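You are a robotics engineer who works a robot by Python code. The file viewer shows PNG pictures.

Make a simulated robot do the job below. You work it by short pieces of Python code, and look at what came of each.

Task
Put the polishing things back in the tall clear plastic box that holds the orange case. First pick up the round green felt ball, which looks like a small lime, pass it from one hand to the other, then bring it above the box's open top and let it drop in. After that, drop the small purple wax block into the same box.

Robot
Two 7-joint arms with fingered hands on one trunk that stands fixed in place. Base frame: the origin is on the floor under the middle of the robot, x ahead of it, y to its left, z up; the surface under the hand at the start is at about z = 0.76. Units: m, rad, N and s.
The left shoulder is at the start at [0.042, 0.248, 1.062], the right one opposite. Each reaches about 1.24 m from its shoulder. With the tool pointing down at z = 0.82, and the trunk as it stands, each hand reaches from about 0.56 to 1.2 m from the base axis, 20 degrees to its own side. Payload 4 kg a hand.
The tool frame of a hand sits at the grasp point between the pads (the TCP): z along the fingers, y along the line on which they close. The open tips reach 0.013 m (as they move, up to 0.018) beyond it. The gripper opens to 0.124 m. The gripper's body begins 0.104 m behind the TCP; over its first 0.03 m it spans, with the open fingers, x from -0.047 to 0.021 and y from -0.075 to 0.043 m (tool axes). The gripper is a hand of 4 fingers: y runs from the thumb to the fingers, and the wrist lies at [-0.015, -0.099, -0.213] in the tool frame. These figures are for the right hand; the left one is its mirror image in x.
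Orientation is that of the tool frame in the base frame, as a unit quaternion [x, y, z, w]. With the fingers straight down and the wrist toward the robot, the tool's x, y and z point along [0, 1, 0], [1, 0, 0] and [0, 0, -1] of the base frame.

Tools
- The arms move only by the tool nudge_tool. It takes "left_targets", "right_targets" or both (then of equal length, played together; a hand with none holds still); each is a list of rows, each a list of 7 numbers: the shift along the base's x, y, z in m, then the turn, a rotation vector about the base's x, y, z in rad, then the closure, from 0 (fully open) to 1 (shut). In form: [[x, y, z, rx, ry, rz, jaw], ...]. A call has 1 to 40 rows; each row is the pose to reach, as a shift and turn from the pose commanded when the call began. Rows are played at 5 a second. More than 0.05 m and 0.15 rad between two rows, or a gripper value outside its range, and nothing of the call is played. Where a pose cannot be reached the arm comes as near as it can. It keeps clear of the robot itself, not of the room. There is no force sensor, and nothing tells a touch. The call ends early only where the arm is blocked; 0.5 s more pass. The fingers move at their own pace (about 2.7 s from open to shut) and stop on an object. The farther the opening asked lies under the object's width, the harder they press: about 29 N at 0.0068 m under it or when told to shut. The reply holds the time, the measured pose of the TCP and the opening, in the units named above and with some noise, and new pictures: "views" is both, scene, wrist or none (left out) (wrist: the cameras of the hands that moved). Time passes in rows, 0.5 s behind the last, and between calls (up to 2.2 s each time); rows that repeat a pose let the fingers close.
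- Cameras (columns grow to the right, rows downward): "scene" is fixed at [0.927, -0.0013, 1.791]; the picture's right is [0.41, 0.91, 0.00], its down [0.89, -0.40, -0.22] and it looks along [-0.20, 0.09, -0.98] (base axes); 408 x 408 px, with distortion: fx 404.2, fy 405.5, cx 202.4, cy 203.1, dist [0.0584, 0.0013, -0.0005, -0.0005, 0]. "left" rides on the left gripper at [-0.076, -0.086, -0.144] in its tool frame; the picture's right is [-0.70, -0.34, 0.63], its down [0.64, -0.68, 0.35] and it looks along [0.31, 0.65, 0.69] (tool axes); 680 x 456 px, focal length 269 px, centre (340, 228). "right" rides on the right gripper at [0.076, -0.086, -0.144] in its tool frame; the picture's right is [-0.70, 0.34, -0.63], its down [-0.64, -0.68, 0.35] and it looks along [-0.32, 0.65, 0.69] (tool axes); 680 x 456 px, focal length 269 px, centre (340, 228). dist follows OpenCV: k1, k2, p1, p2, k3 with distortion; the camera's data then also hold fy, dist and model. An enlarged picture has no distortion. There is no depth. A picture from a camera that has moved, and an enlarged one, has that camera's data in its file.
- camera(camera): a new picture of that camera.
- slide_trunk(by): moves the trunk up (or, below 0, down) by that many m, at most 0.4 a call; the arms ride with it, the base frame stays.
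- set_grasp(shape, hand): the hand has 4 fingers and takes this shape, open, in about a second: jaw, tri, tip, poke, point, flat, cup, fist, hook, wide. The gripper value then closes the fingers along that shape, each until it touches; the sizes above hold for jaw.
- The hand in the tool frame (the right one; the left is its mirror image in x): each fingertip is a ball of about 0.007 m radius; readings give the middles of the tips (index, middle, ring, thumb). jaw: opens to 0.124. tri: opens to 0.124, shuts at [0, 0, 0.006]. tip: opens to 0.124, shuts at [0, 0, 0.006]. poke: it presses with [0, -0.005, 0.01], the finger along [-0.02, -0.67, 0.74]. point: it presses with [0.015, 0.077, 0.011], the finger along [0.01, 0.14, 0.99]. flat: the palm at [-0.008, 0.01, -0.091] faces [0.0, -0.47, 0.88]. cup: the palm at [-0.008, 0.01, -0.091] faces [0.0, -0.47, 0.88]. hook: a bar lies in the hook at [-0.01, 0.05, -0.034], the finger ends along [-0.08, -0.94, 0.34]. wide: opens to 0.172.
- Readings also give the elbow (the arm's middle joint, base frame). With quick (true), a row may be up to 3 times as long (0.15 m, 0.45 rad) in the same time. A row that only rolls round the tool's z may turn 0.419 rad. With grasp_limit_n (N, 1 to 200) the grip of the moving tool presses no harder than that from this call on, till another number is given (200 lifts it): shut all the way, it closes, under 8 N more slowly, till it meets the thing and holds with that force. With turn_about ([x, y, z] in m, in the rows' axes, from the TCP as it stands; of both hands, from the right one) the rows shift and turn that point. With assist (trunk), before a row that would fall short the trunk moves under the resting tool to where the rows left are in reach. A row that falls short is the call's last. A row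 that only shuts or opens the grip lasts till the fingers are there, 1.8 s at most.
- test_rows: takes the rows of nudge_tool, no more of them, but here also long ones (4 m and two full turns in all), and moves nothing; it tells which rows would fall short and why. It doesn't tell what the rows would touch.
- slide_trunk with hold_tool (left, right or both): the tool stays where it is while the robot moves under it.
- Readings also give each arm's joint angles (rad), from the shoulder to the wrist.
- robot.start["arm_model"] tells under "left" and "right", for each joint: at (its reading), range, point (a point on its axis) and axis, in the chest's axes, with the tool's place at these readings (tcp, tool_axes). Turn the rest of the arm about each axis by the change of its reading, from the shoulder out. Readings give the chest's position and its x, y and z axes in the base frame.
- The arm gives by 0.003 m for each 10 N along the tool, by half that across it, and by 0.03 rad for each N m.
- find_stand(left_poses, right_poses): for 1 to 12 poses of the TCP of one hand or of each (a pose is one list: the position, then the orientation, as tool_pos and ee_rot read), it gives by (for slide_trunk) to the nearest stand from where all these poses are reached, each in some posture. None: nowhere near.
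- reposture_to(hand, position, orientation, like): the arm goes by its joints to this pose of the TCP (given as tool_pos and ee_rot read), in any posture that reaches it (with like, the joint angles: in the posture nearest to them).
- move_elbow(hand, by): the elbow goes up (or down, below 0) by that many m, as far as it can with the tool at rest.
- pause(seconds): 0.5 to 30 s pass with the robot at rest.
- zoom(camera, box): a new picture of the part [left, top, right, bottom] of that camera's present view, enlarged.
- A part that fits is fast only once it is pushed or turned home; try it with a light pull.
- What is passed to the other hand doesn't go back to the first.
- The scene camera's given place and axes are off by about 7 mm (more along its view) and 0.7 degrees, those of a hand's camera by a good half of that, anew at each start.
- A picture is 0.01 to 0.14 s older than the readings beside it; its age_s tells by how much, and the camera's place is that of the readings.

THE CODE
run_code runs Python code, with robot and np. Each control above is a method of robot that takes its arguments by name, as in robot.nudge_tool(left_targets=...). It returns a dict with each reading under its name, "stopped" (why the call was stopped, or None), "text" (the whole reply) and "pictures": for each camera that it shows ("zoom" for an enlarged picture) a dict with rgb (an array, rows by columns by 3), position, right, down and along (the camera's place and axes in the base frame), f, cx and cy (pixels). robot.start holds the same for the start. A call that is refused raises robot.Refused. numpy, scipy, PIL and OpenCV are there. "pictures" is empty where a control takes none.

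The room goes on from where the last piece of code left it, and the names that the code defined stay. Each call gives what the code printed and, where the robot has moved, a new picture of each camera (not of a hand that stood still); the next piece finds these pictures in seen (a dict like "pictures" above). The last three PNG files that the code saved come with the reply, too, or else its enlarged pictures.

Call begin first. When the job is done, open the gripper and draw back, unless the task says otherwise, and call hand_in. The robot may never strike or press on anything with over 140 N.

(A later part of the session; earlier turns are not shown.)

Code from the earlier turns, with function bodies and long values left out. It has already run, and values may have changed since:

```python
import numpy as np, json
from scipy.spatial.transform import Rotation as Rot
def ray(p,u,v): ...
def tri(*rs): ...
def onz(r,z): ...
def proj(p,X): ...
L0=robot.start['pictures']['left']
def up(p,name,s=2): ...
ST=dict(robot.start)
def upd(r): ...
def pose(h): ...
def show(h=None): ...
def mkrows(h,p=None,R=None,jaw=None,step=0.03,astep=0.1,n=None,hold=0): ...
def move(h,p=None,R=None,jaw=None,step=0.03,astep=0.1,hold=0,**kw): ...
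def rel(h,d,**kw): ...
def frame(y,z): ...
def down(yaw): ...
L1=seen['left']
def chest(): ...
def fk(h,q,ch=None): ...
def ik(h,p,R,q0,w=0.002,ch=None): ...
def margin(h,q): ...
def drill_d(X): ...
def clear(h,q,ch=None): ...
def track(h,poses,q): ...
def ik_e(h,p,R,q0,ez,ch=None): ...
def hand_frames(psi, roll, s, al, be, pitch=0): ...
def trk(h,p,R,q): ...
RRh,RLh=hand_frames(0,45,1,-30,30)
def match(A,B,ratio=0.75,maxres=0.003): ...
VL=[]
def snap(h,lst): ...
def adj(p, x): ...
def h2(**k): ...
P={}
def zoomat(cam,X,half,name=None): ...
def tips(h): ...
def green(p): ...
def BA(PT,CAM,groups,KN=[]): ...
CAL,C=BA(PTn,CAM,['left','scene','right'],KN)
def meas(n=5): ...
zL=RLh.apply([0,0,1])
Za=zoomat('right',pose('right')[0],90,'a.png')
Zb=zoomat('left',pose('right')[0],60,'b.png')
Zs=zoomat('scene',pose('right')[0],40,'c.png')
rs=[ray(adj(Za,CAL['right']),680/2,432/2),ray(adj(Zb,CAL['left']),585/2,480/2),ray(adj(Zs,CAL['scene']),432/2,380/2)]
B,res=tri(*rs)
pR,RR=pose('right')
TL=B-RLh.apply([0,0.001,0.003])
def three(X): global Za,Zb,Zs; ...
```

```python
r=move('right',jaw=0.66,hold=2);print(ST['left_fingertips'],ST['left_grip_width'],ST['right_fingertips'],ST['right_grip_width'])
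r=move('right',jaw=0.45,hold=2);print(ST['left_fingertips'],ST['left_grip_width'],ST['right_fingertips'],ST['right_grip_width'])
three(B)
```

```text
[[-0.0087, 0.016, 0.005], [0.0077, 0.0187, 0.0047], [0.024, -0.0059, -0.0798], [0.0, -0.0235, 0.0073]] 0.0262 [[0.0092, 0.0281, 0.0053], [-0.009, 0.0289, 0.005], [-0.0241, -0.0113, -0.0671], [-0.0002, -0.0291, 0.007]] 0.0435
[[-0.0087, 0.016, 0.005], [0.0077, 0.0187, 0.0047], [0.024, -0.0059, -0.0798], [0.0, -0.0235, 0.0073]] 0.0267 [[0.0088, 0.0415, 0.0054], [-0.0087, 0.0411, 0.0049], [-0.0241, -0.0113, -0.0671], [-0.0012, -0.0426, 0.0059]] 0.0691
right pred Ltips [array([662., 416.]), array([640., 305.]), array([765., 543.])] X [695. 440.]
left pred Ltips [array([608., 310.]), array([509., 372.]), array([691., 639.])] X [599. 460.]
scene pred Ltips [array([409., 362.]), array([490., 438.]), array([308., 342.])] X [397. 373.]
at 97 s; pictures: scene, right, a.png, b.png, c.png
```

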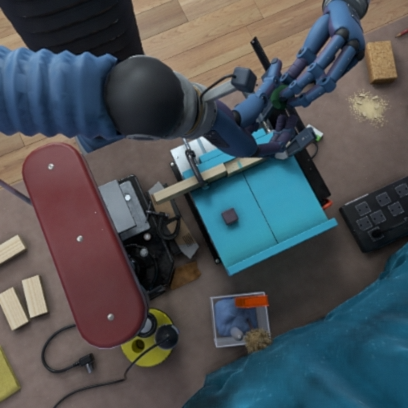

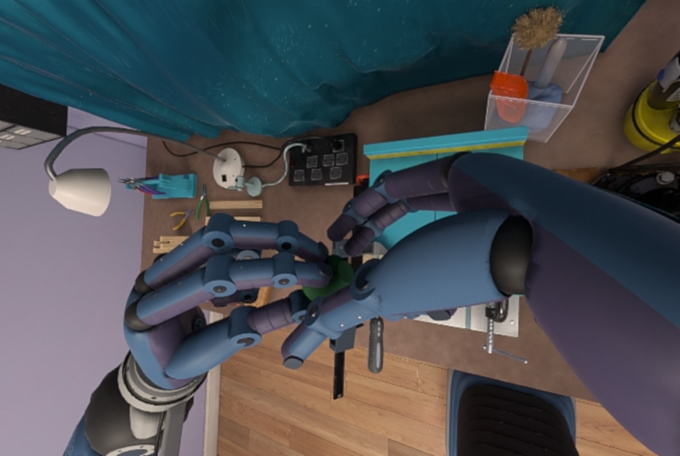

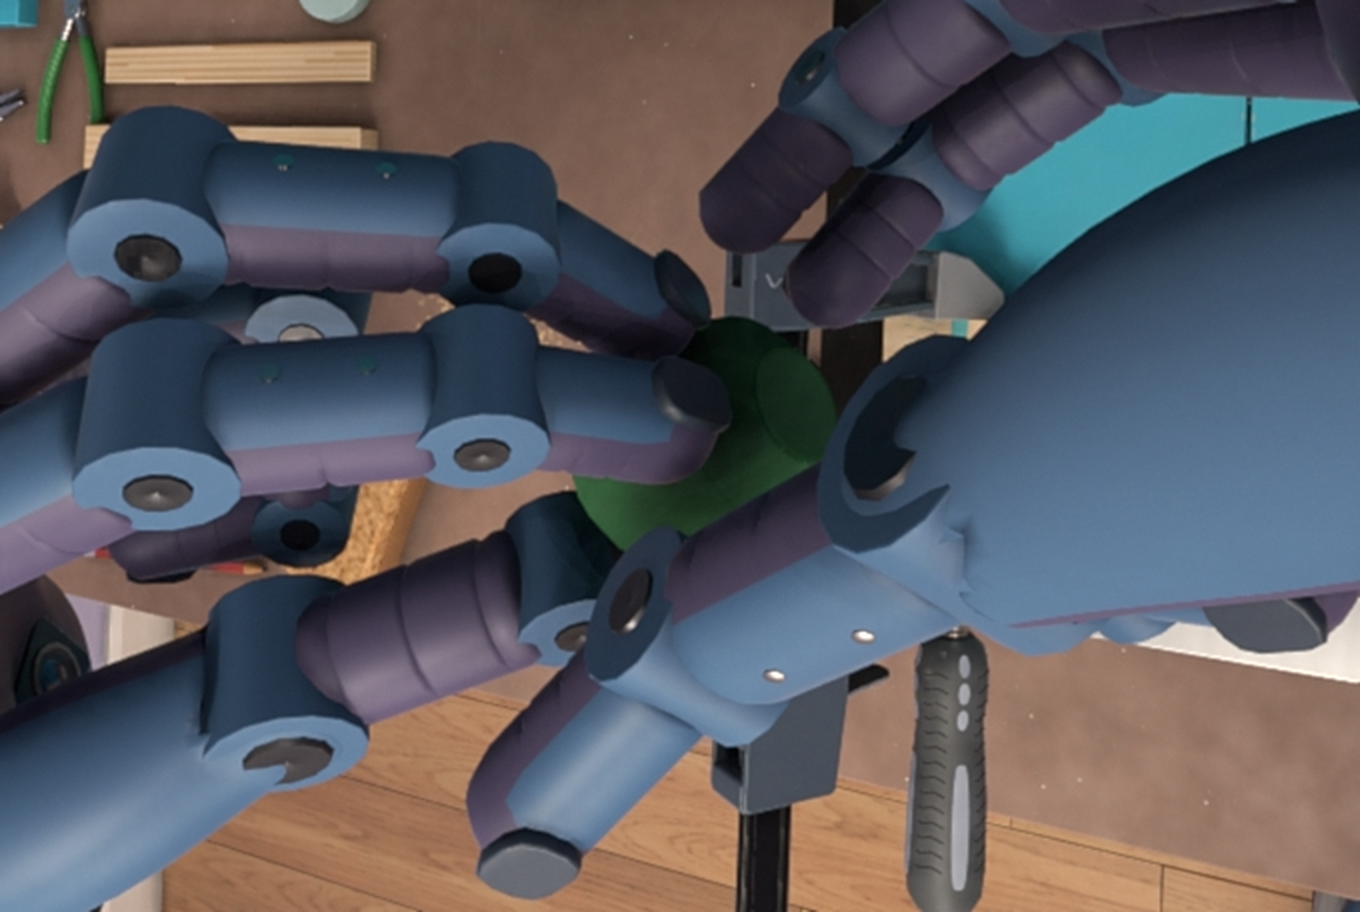

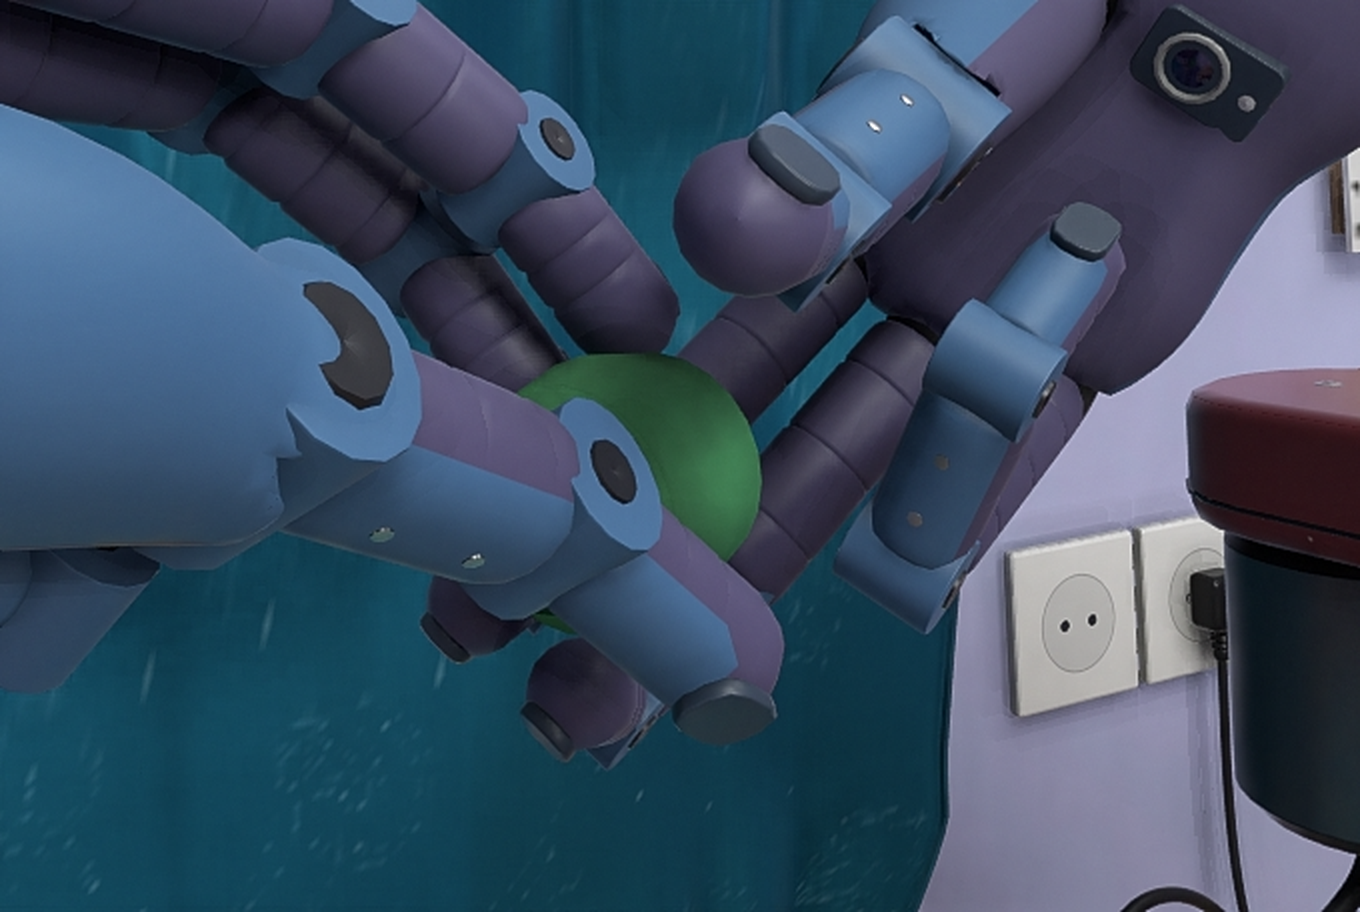

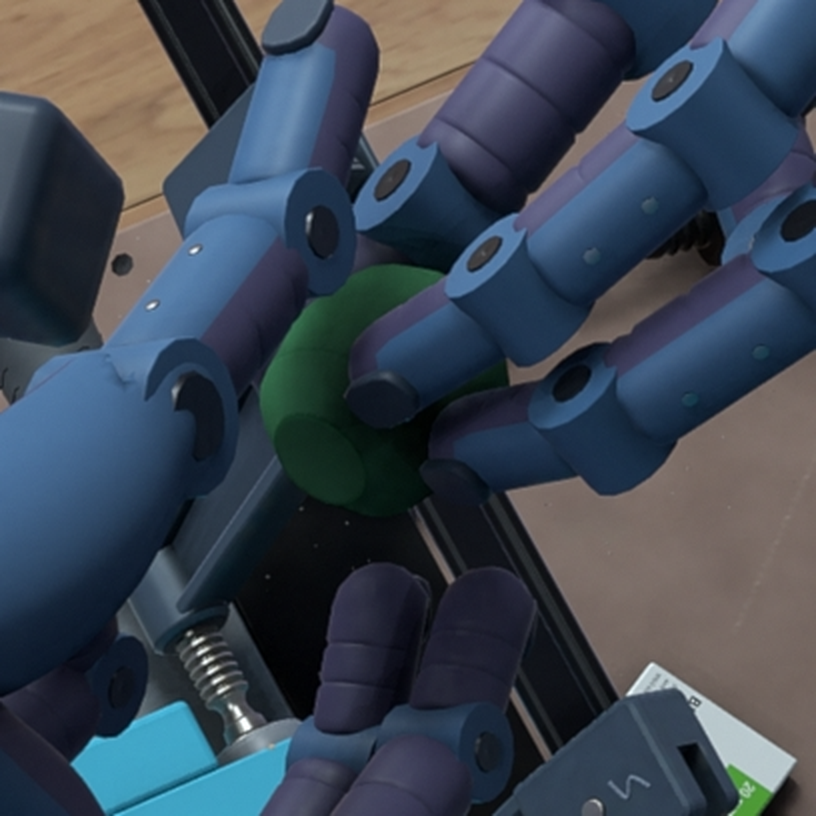

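```python
zR=RRh.apply([0,0,1])
r=rel('right',-0.06*zR,step=0.012);print(ST['left_fingertips'],ST['left_grip_width'])
r=move('right',(0.77,0.04,1.33));show('right');print(clear('right',ST['right_joint angles']))
r=move('right',(0.76,-0.06,1.37));show('right');print(clear('right',ST['right_joint angles']))
print(ST['left_fingertips'],ST['left_grip_width'])
Zb=zoomat('left',pose('left')[0],80,'b.png');Zs=zoomat('scene',pose('left')[0],40,'c.png')
Zbox=robot.zoom(camera='scene',box=[200,280,280,360])['pictures']['zoom'];up(Zbox,'d.png')
for n in ('box_far-y','box_near-y','box_near+y','box_far+y','tube','brush'): print(n,P[n],(2*proj(adj(Zbox,CAL['scene']),P[n])).round())
```

```text
[[-0.0094, 0.0166, 0.0048], [0.0098, 0.0173, 0.0061], [0.024, -0.0059, -0.0798], [-0.0012, -0.0219, 0.0076]] 0.0237
right pos [0.7681 0.0391 1.3282] q [ 0.702  0.431  0.093 -0.56 ] w 0.0691 elb [ 0.4341 -0.5073  1.4227] 
   j [ 1.972  0.59  -1.733  1.504 -0.86   0.956 -1.627]
[0.42, 0.258, 0.171]
right pos [ 0.7584 -0.0584  1.3715] q [ 0.702  0.431  0.093 -0.56 ] w 0.0691 elb [ 0.392  -0.5636  1.4236] 
   j [ 2.009  0.721 -1.707  1.51  -0.817  1.08  -1.703]
[0.473, 0.315, 0.174]
[[-0.0094, 0.0166, 0.0048], [0.0098, 0.0173, 0.0061], [0.024, -0.0059, -0.0798], [0.0, -0.0223, 0.0075]] 0.023
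box_far-y [ 1.0314 -0.0138  0.9176] [167. 683.]
box_near-y [0.9409 0.0169 0.9162] [116. 188.]
box_near+y [0.9762 0.1201 0.9171] [650. 134.]
box_far+y [1.0616 0.0928 0.9225] [723. 597.]
tube [1.0297 0.036  0.9337] [399. 573.]
brush [1.0496 0.0661 0.9402] [587. 607.]
at 102 s; pictures: scene, right, left, b.png, c.png, d.png
```

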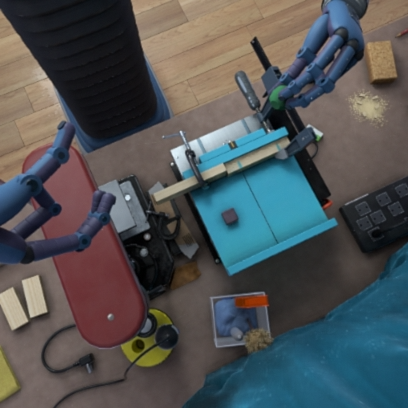

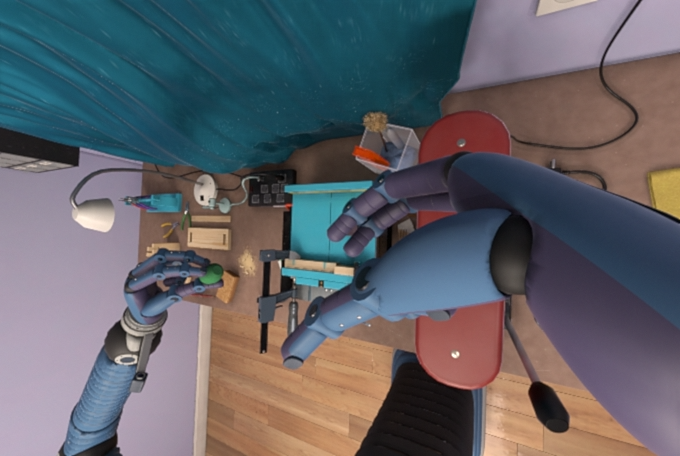

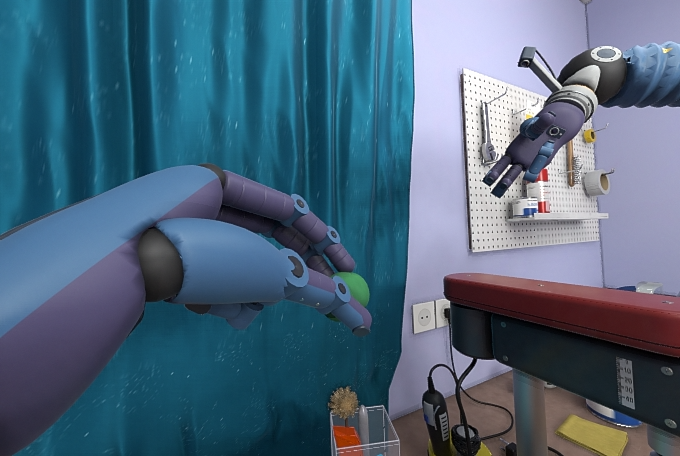

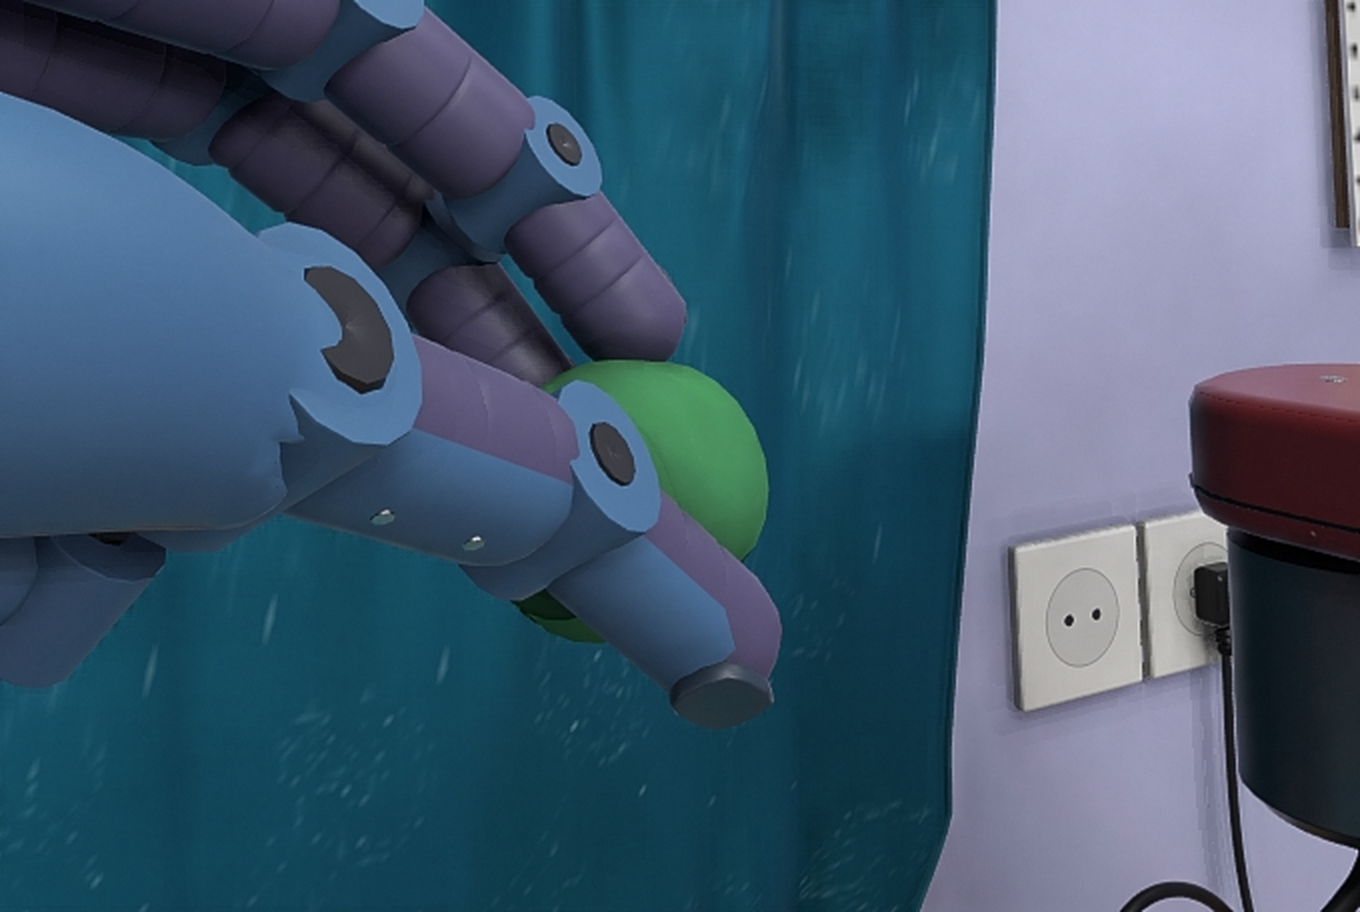

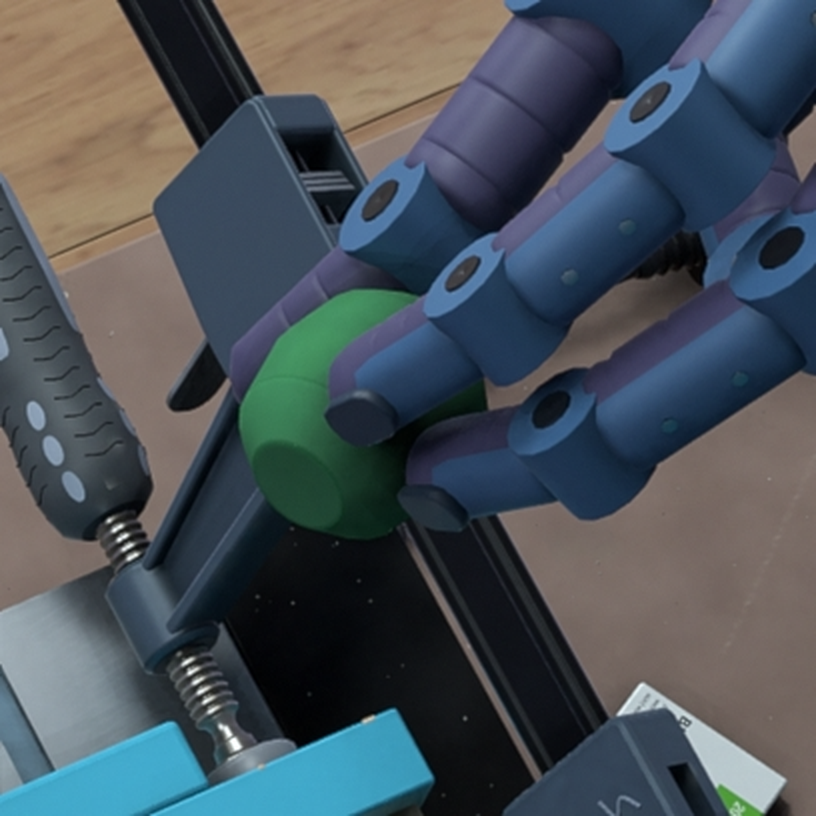

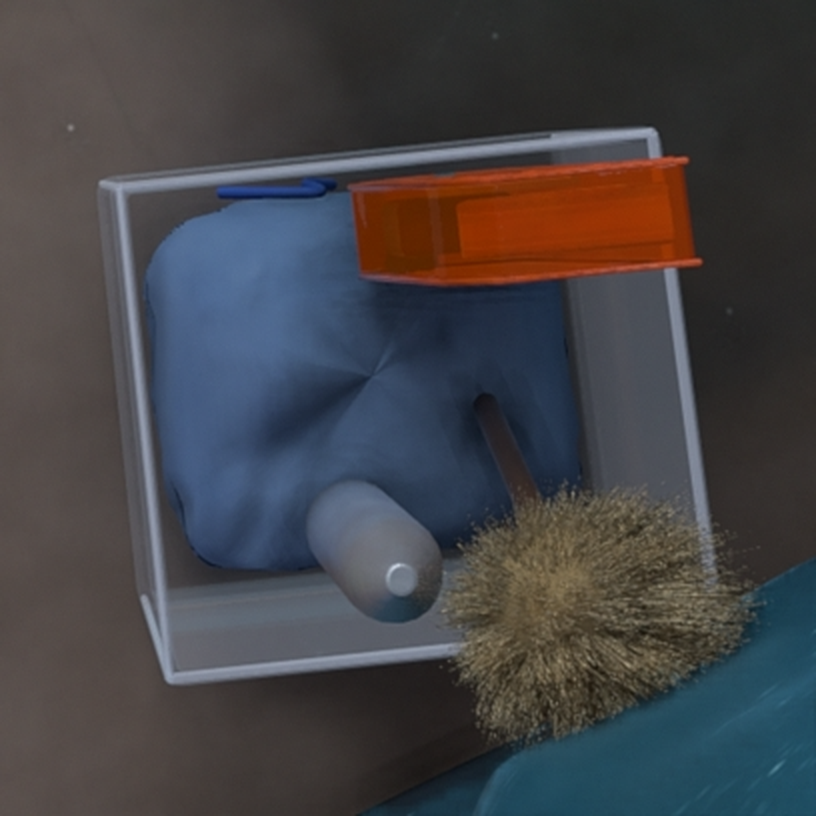

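```python
pts=[]
views=[adj(p,CAL['left']) for p in [L0,L1]+VL]
for i,j in [(0,1),(0,2),(1,2),(2,3),(2,6),(0,6),(0,7),(3,4)]:
    try:
        M=match(views[i],views[j],0.8,0.0015)
        pts+=[m[4:7] for m in M if m[4]>0.98 and m[6]>0.93 and m[4]<1.3]
    except Exception as e: print(e)
pts=np.array(pts);print(pts[np.argsort(pts[:,1])].round(3))
bu=(P['box_far-y']-P['box_near-y']);bu[2]=0;bu/=np.linalg.norm(bu);bv=np.array([-bu[1],bu[0],0])
D=P['box_near-y']+0.04*bu+0.035*bv;print('drop',D)
wp=[(np.array([0.8,0.2,1.15]),down(-45)),(np.array([0.97,0.06,1.06]),down(-45)),(np.array([D[0],D[1],0.96]),down(-45))]
track('left',wp,np.array(ST['left_joint angles']))
print(robot.test_rows(left_targets=[mkrows('left',p,R,n=1)[0] for p,R in wp])['text'])
```

```text
[[ 1.158 -0.331  0.994]
 [ 1.156 -0.215  1.068]
 [ 1.147 -0.206  1.066]
 [ 1.076 -0.106  1.158]
 [ 1.083 -0.057  1.17 ]
 [ 1.08  -0.004  1.274]
 [ 1.095  0.001  1.276]
 [ 1.084  0.007  1.268]
 [ 1.062  0.017  1.271]
 [ 1.048  0.025  1.197]
 [ 1.019  0.026  1.26 ]
 [ 1.041  0.031  0.94 ]
 [ 1.054  0.037  1.206]
 [ 1.035  0.04   0.936]
 [ 1.051  0.041  0.945]
 [ 1.049  0.042  1.241]
 [ 1.049  0.043  0.945]
 [ 1.043  0.046  0.953]
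 [ 1.047  0.064  0.944]
 [ 1.048  0.064  0.942]
 [ 1.043  0.066  0.948]
 [ 1.09   0.067  0.993]
 [ 1.073  0.076  0.941]
 [ 1.084  0.082  1.235]
 [ 1.082  0.088  1.234]
 [ 0.998  0.115  0.947]
 [ 0.983  0.117  0.93 ]
 [ 1.067  0.155  1.041]
 [ 1.067  0.155  1.041]
 [ 1.068  0.178  0.975]
 [ 1.068  0.178  0.975]
 [ 1.08   0.189  0.978]
 [ 1.08   0.191  0.977]
 [ 1.066  0.191  0.986]
 [ 1.069  0.216  0.991]
 [ 1.062  0.216  0.95 ]
 [ 1.069  0.234  1.001]
 [ 1.056  0.247  1.17 ]
 [ 1.061  0.286  1.098]
 [ 1.057  0.289  1.081]
 [ 1.048  0.29   1.089]
 [ 1.055  0.291  1.087]
 [ 1.061  0.292  1.095]
 [ 1.042  0.33   0.974]
 [ 1.049  0.336  1.015]
 [ 1.045  0.337  0.975]
 [ 1.048  0.343  0.98 ]
 [ 1.051  0.344  0.978]
 [ 1.056  0.362  1.297]
 [ 1.076  0.388  1.278]
 [ 1.034  0.394  1.071]
 [ 1.043  0.416  0.986]
 [ 0.997  0.477  1.052]
 [ 1.063  0.572  1.26 ]]
drop [0.9901 0.0372 0.9162]
left [0.8  0.2  1.15] err 0.0000 q [ 1.63  0.82 -1.43  1.63  1.59 -1.1   0.04] marg 0.88 elb [0.39 0.6  1.28] wr [0.74 0.28 1.36] clr [0.654, 0.389, 0.275] 0.275
left [0.97 0.06 1.06] err 0.0000 q [ 1.54  0.37 -1.45  1.03  1.58 -1.   -0.15] marg 0.77 elb [0.51 0.4  1.24] wr [0.91 0.14 1.27] clr [0.491, 0.226, 0.136] 0.136
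left [0.9901 0.0372 0.96  ] err 0.0000 q [ 1.45  0.29 -1.47  0.9   1.57 -0.91 -0.23] marg 0.69 elb [0.52 0.36 1.19] wr [0.93 0.12 1.17] clr [0.449, 0.193, 0.119] 0.119
every row is in reach
left fingertips at the last pose, as now bent (base frame): [[0.995, 0.02, 0.955], [1.008, 0.032, 0.954], [1.003, 0.06, 1.04], [0.974, 0.054, 0.953]]
at 102 s; pictures: scene
```

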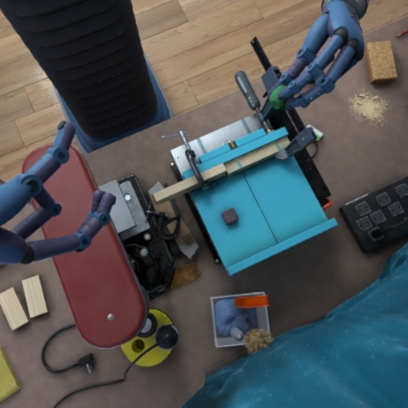

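```python
Rd=Rot.from_euler('y',-18,degrees=True)*down(-45);print(Rd.as_matrix().T)
r=move('left',(0.8,0.2,1.14),Rd,astep=0.07);show('left');print(ST['left_fingertips'])
r=move('left',(0.93,0.08,1.05),Rd,step=0.02);show('left');print(ST['left_fingertips'],clear('left',ST['left_joint angles']))
r=move('left',(D[0],D[1],1.0),Rd,step=0.015,hold=1);show('left');print(ST['left_fingertips'],clear('left',ST['left_joint angles']))
Zb=zoomat('left',[D[0],D[1],0.96],110,'b.png');Zs=zoomat('scene',[D[0],D[1],0.95],55,'c.png');Za=zoomat('right',[D[0],D[1],0.97],50,'a.png')
```

```text
[[ 0.6725  0.7071  0.2185]
 [ 0.6725 -0.7071  0.2185]
 [ 0.309   0.     -0.9511]]
left pos [0.7998 0.2011 1.1394] q [0.914 0.376 0.142 0.062] w 0.0231 elb [0.3479 0.6383 1.342 ] 
   j [ 1.861  0.913 -1.785  1.841  1.344 -0.703  0.23 ]
[[-0.0093, 0.0152, 0.0045], [0.0087, 0.0168, 0.0057], [0.024, -0.0059, -0.0798], [0.0, -0.0223, 0.0075]]
left pos [0.9294 0.0789 1.0492] q [0.913 0.375 0.146 0.06 ] w 0.0228 elb [0.4646 0.4999 1.3084] 
   j [ 1.709  0.574 -1.801  1.463  1.279 -0.585  0.244]
[[-0.0094, 0.0164, 0.0041], [0.0087, 0.0168, 0.0057], [0.024, -0.0059, -0.0798], [0.0, -0.0223, 0.0075]] [0.583, 0.237, 0.154]
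left pos [0.9894 0.0387 1.0006] q [0.912 0.379 0.144 0.059] w 0.0238 elb [0.5026 0.4287 1.2744] 
   j [ 1.644  0.422 -1.81   1.227  1.361 -0.527  0.138]
[[-0.0083, 0.0149, 0.0057], [0.0088, 0.0162, 0.0055], [0.024, -0.0059, -0.0798], [0.0, -0.0223, 0.0075]] [0.516, 0.192, 0.117]
at 111 s; pictures: scene, left, b.png, c.png, a.png
```

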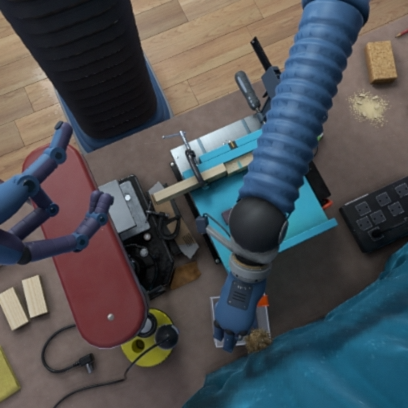

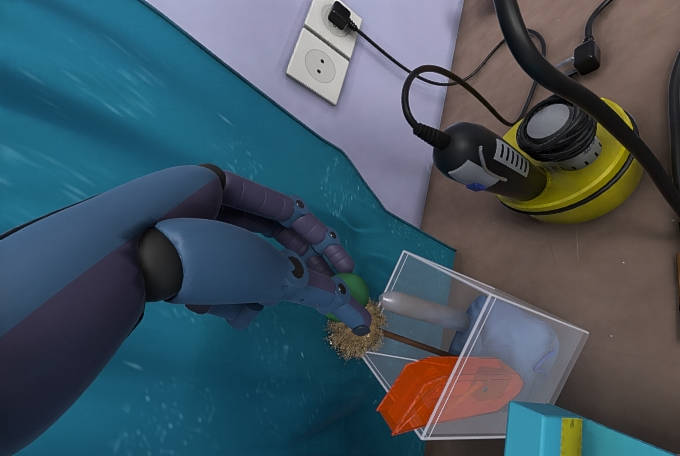

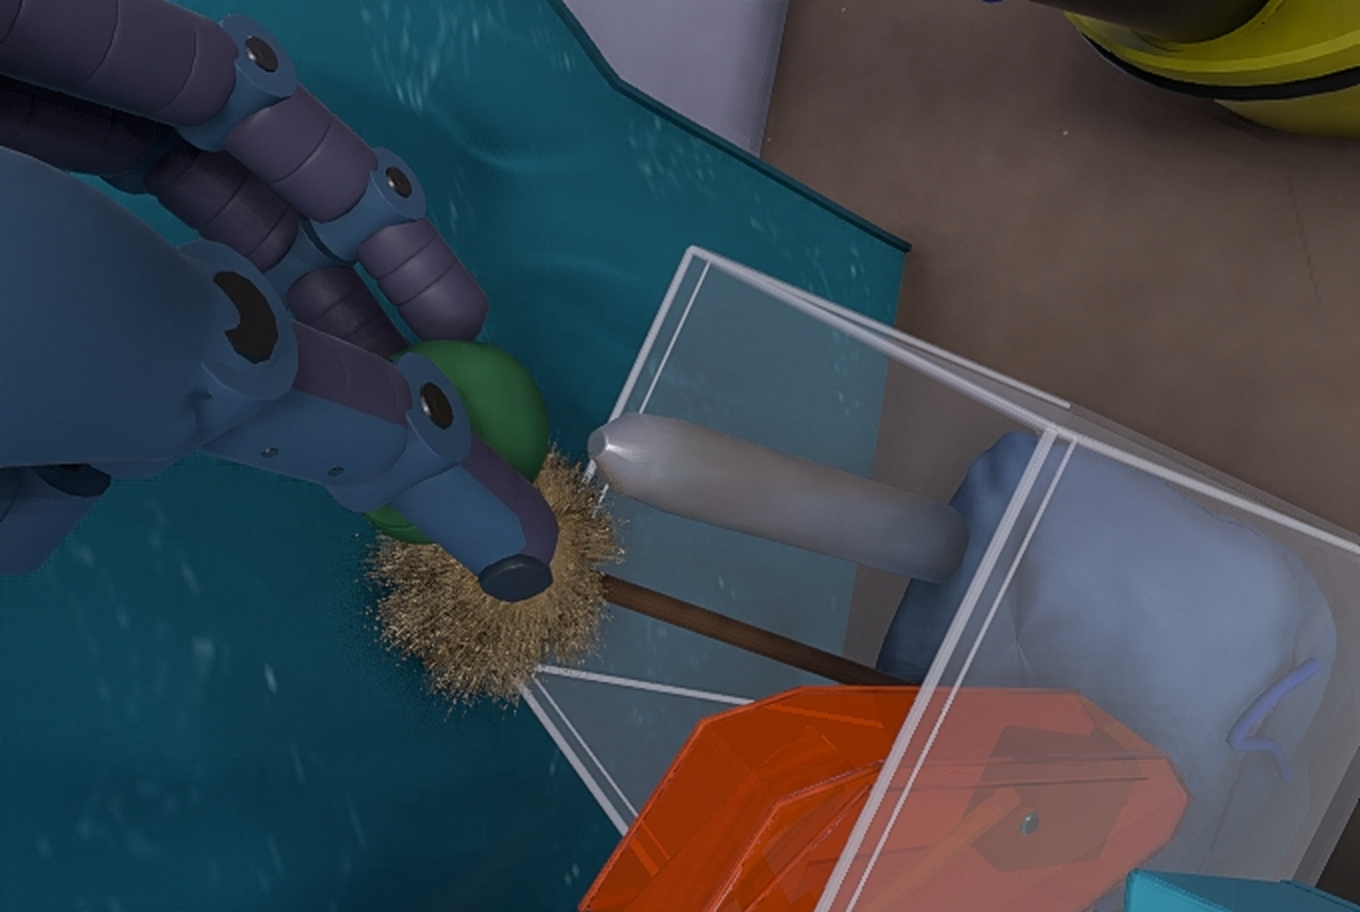

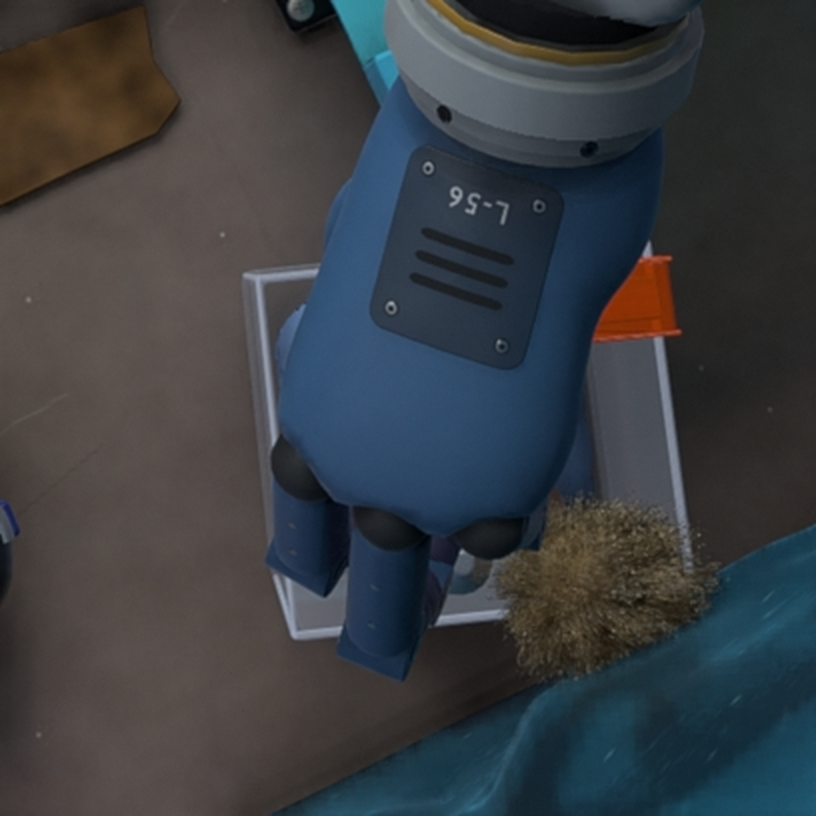

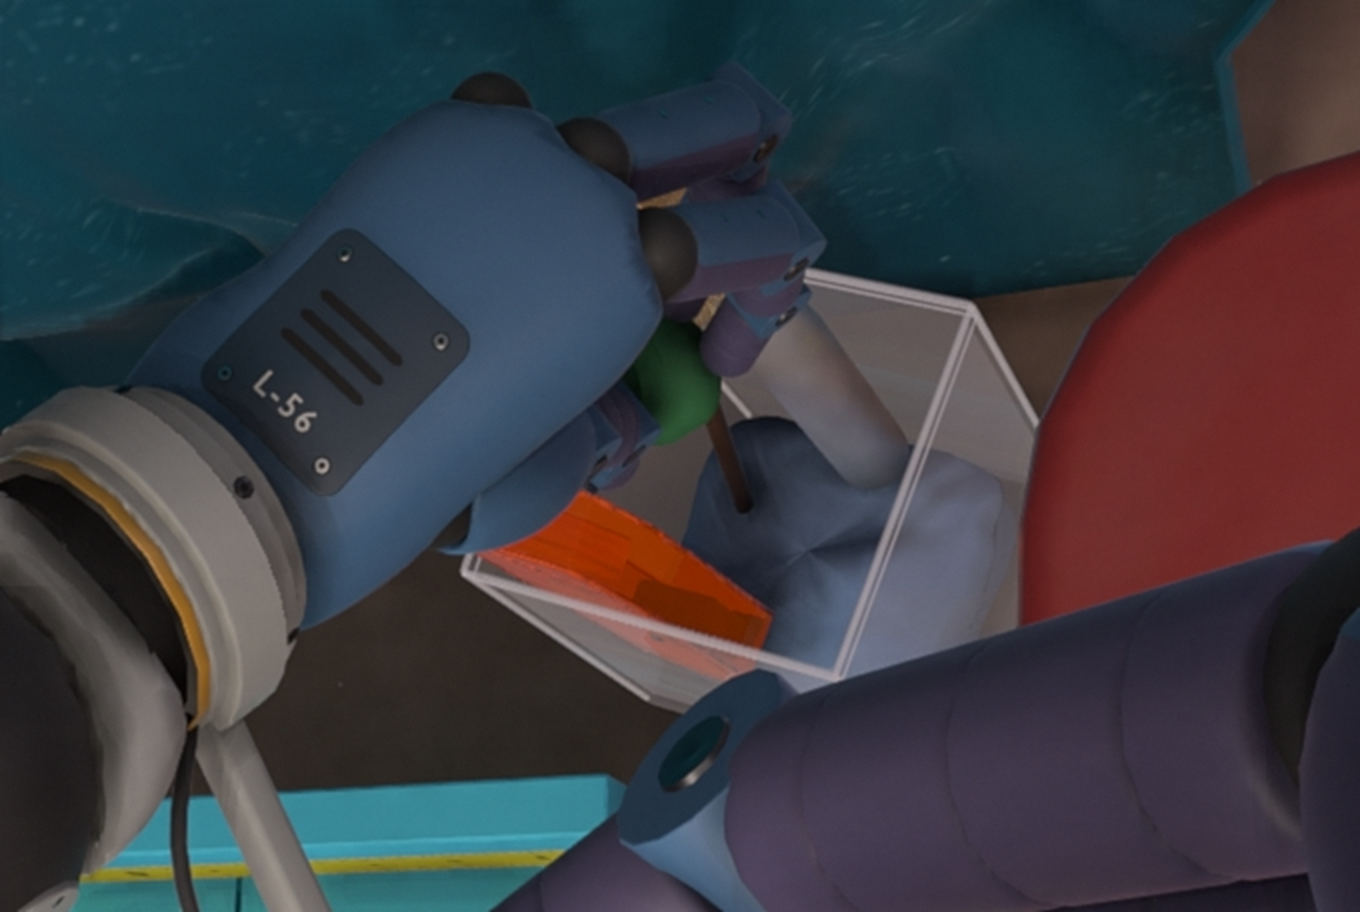

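```python
cl_,cr_=adj(Zb,CAL['left']),adj(Za,CAL['right'])
def t2(a,b): return tri(ray(cl_,a[0]/2,a[1]/2),ray(cr_,b[0]/2,b[1]/2))
Bq=t2((452,442),(662,382));c1=t2((693,248),(973,305));c0=t2((1053,428),(836,680))
print(Bq,c0,c1)
d=Bq[0]-c0[0];print('ball u,v,h',d@bu,d@bv,d[2]); print('ball in tool',pose('left')[1].inv().apply(Bq[0]-pose('left')[0]))
off=Bq[0]-pose('left')[0]
Dn=c0[0]+0.04*bu+0.034*bv
tgt=np.array([Dn[0]-off[0],Dn[1]-off[1],0.96]);print(tgt)
assert np.linalg.norm(tgt[:2]-D[:2])<0.012
r=move('left',tgt,Rd,step=0.01,hold=1);show('left');print(tips('left'))
Zb=zoomat('left',[D[0],D[1],0.94],110,'b.png');Za=zoomat('right',[D[0],D[1],0.94],50,'a.png')
```

```text
(array([0.9943, 0.0415, 0.9931]), [0.0011, 0.0011]) (array([0.9402, 0.0165, 0.921 ]), [0.0001, 0.0001]) (array([ 1.0313, -0.0143,  0.9191]), [0.0004, 0.0004])
ball u,v,h 0.043126467619387425 0.041100733083355344 0.07208554276652257
ball in tool [ 0.0036 -0.0004  0.0087]
[0.9842 0.033  0.96  ]
left pos [0.9851 0.0324 0.9594] q [0.912 0.379 0.144 0.059] w 0.0238 elb [0.5035 0.4262 1.2523] 
   j [ 1.597  0.415 -1.812  1.229  1.286 -0.499  0.19 ]
[[0.9913 0.016  0.9554]
 [1.0036 0.0272 0.9596]
 [0.9727 0.0534 1.0393]
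 [0.9724 0.0481 0.9474]]
at 113 s; pictures: scene, left, b.png, a.png
```

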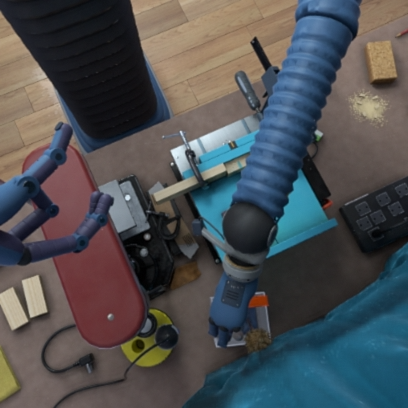

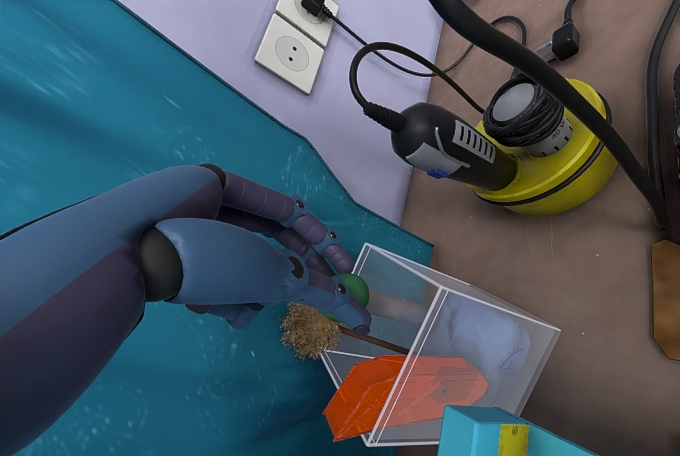

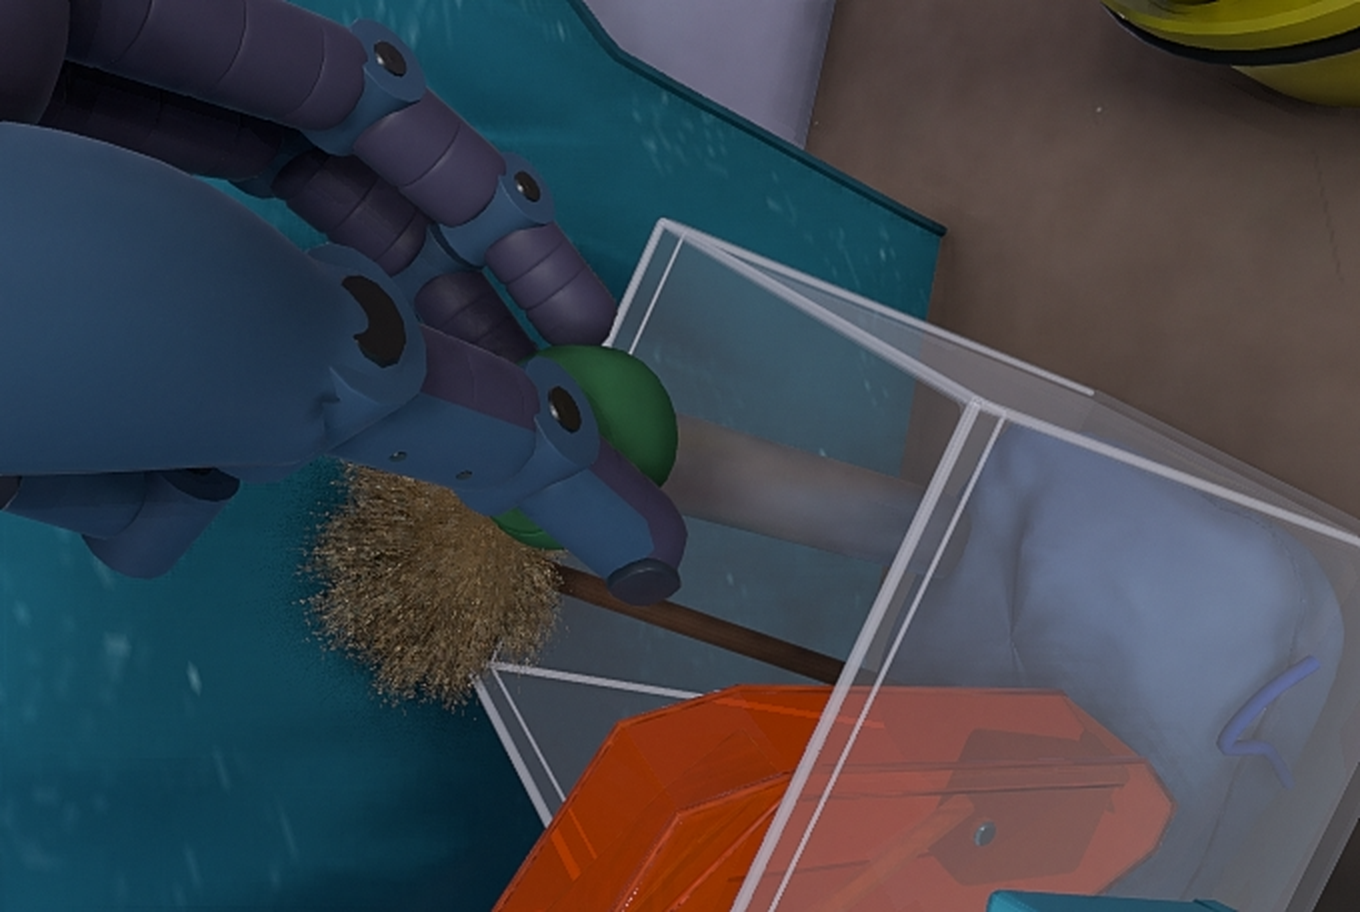

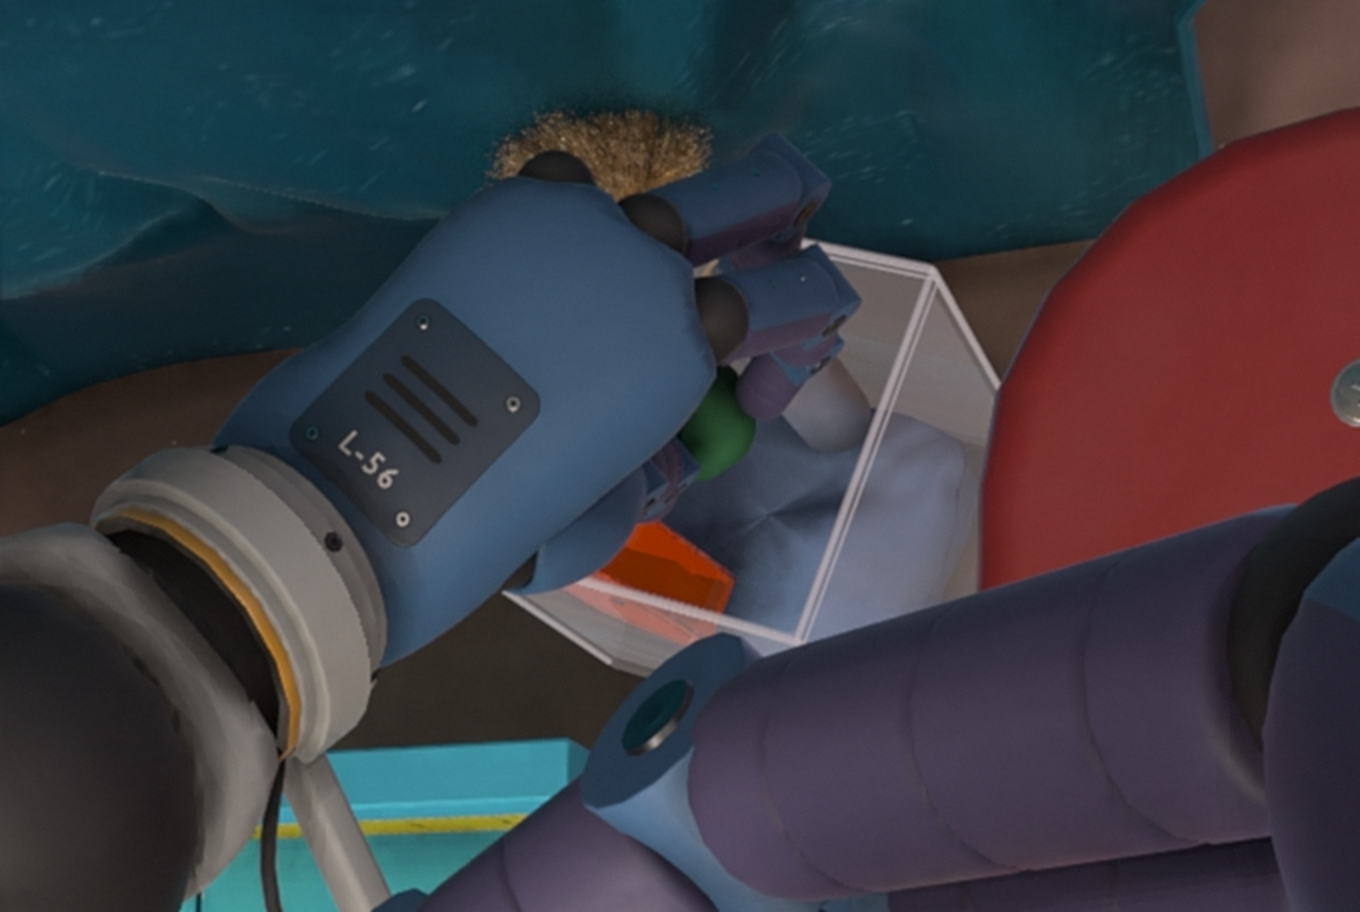

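```python
r=move('left',jaw=0.55,hold=3);print(ST['left_grip_width'])
r=upd(robot.pause(seconds=1))
Zb=zoomat('left',[D[0],D[1],0.88],110,'b.png')
r=rel('left',[-0.02,0.005,0.06],step=0.02)
r=move('left',(0.82,0.16,1.06),down(0),astep=0.08,hold=1);show('left')
Zbox=robot.zoom(camera='scene',box=[200,280,280,360])['pictures']['zoom'];up(Zbox,'d.png')
Zk=zoomat('left',P['block'],60,'e.png')
```

```text
0.0545
left pos [0.8209 0.1588 1.0602] q [ 0.707  0.707  0.    -0.002] w 0.0545 elb [0.4233 0.5542 1.3353] 
   j [ 1.82   0.696 -1.827  1.726  1.134 -1.129  1.171]
at 121 s; pictures: scene, left, b.png, d.png, e.png
```

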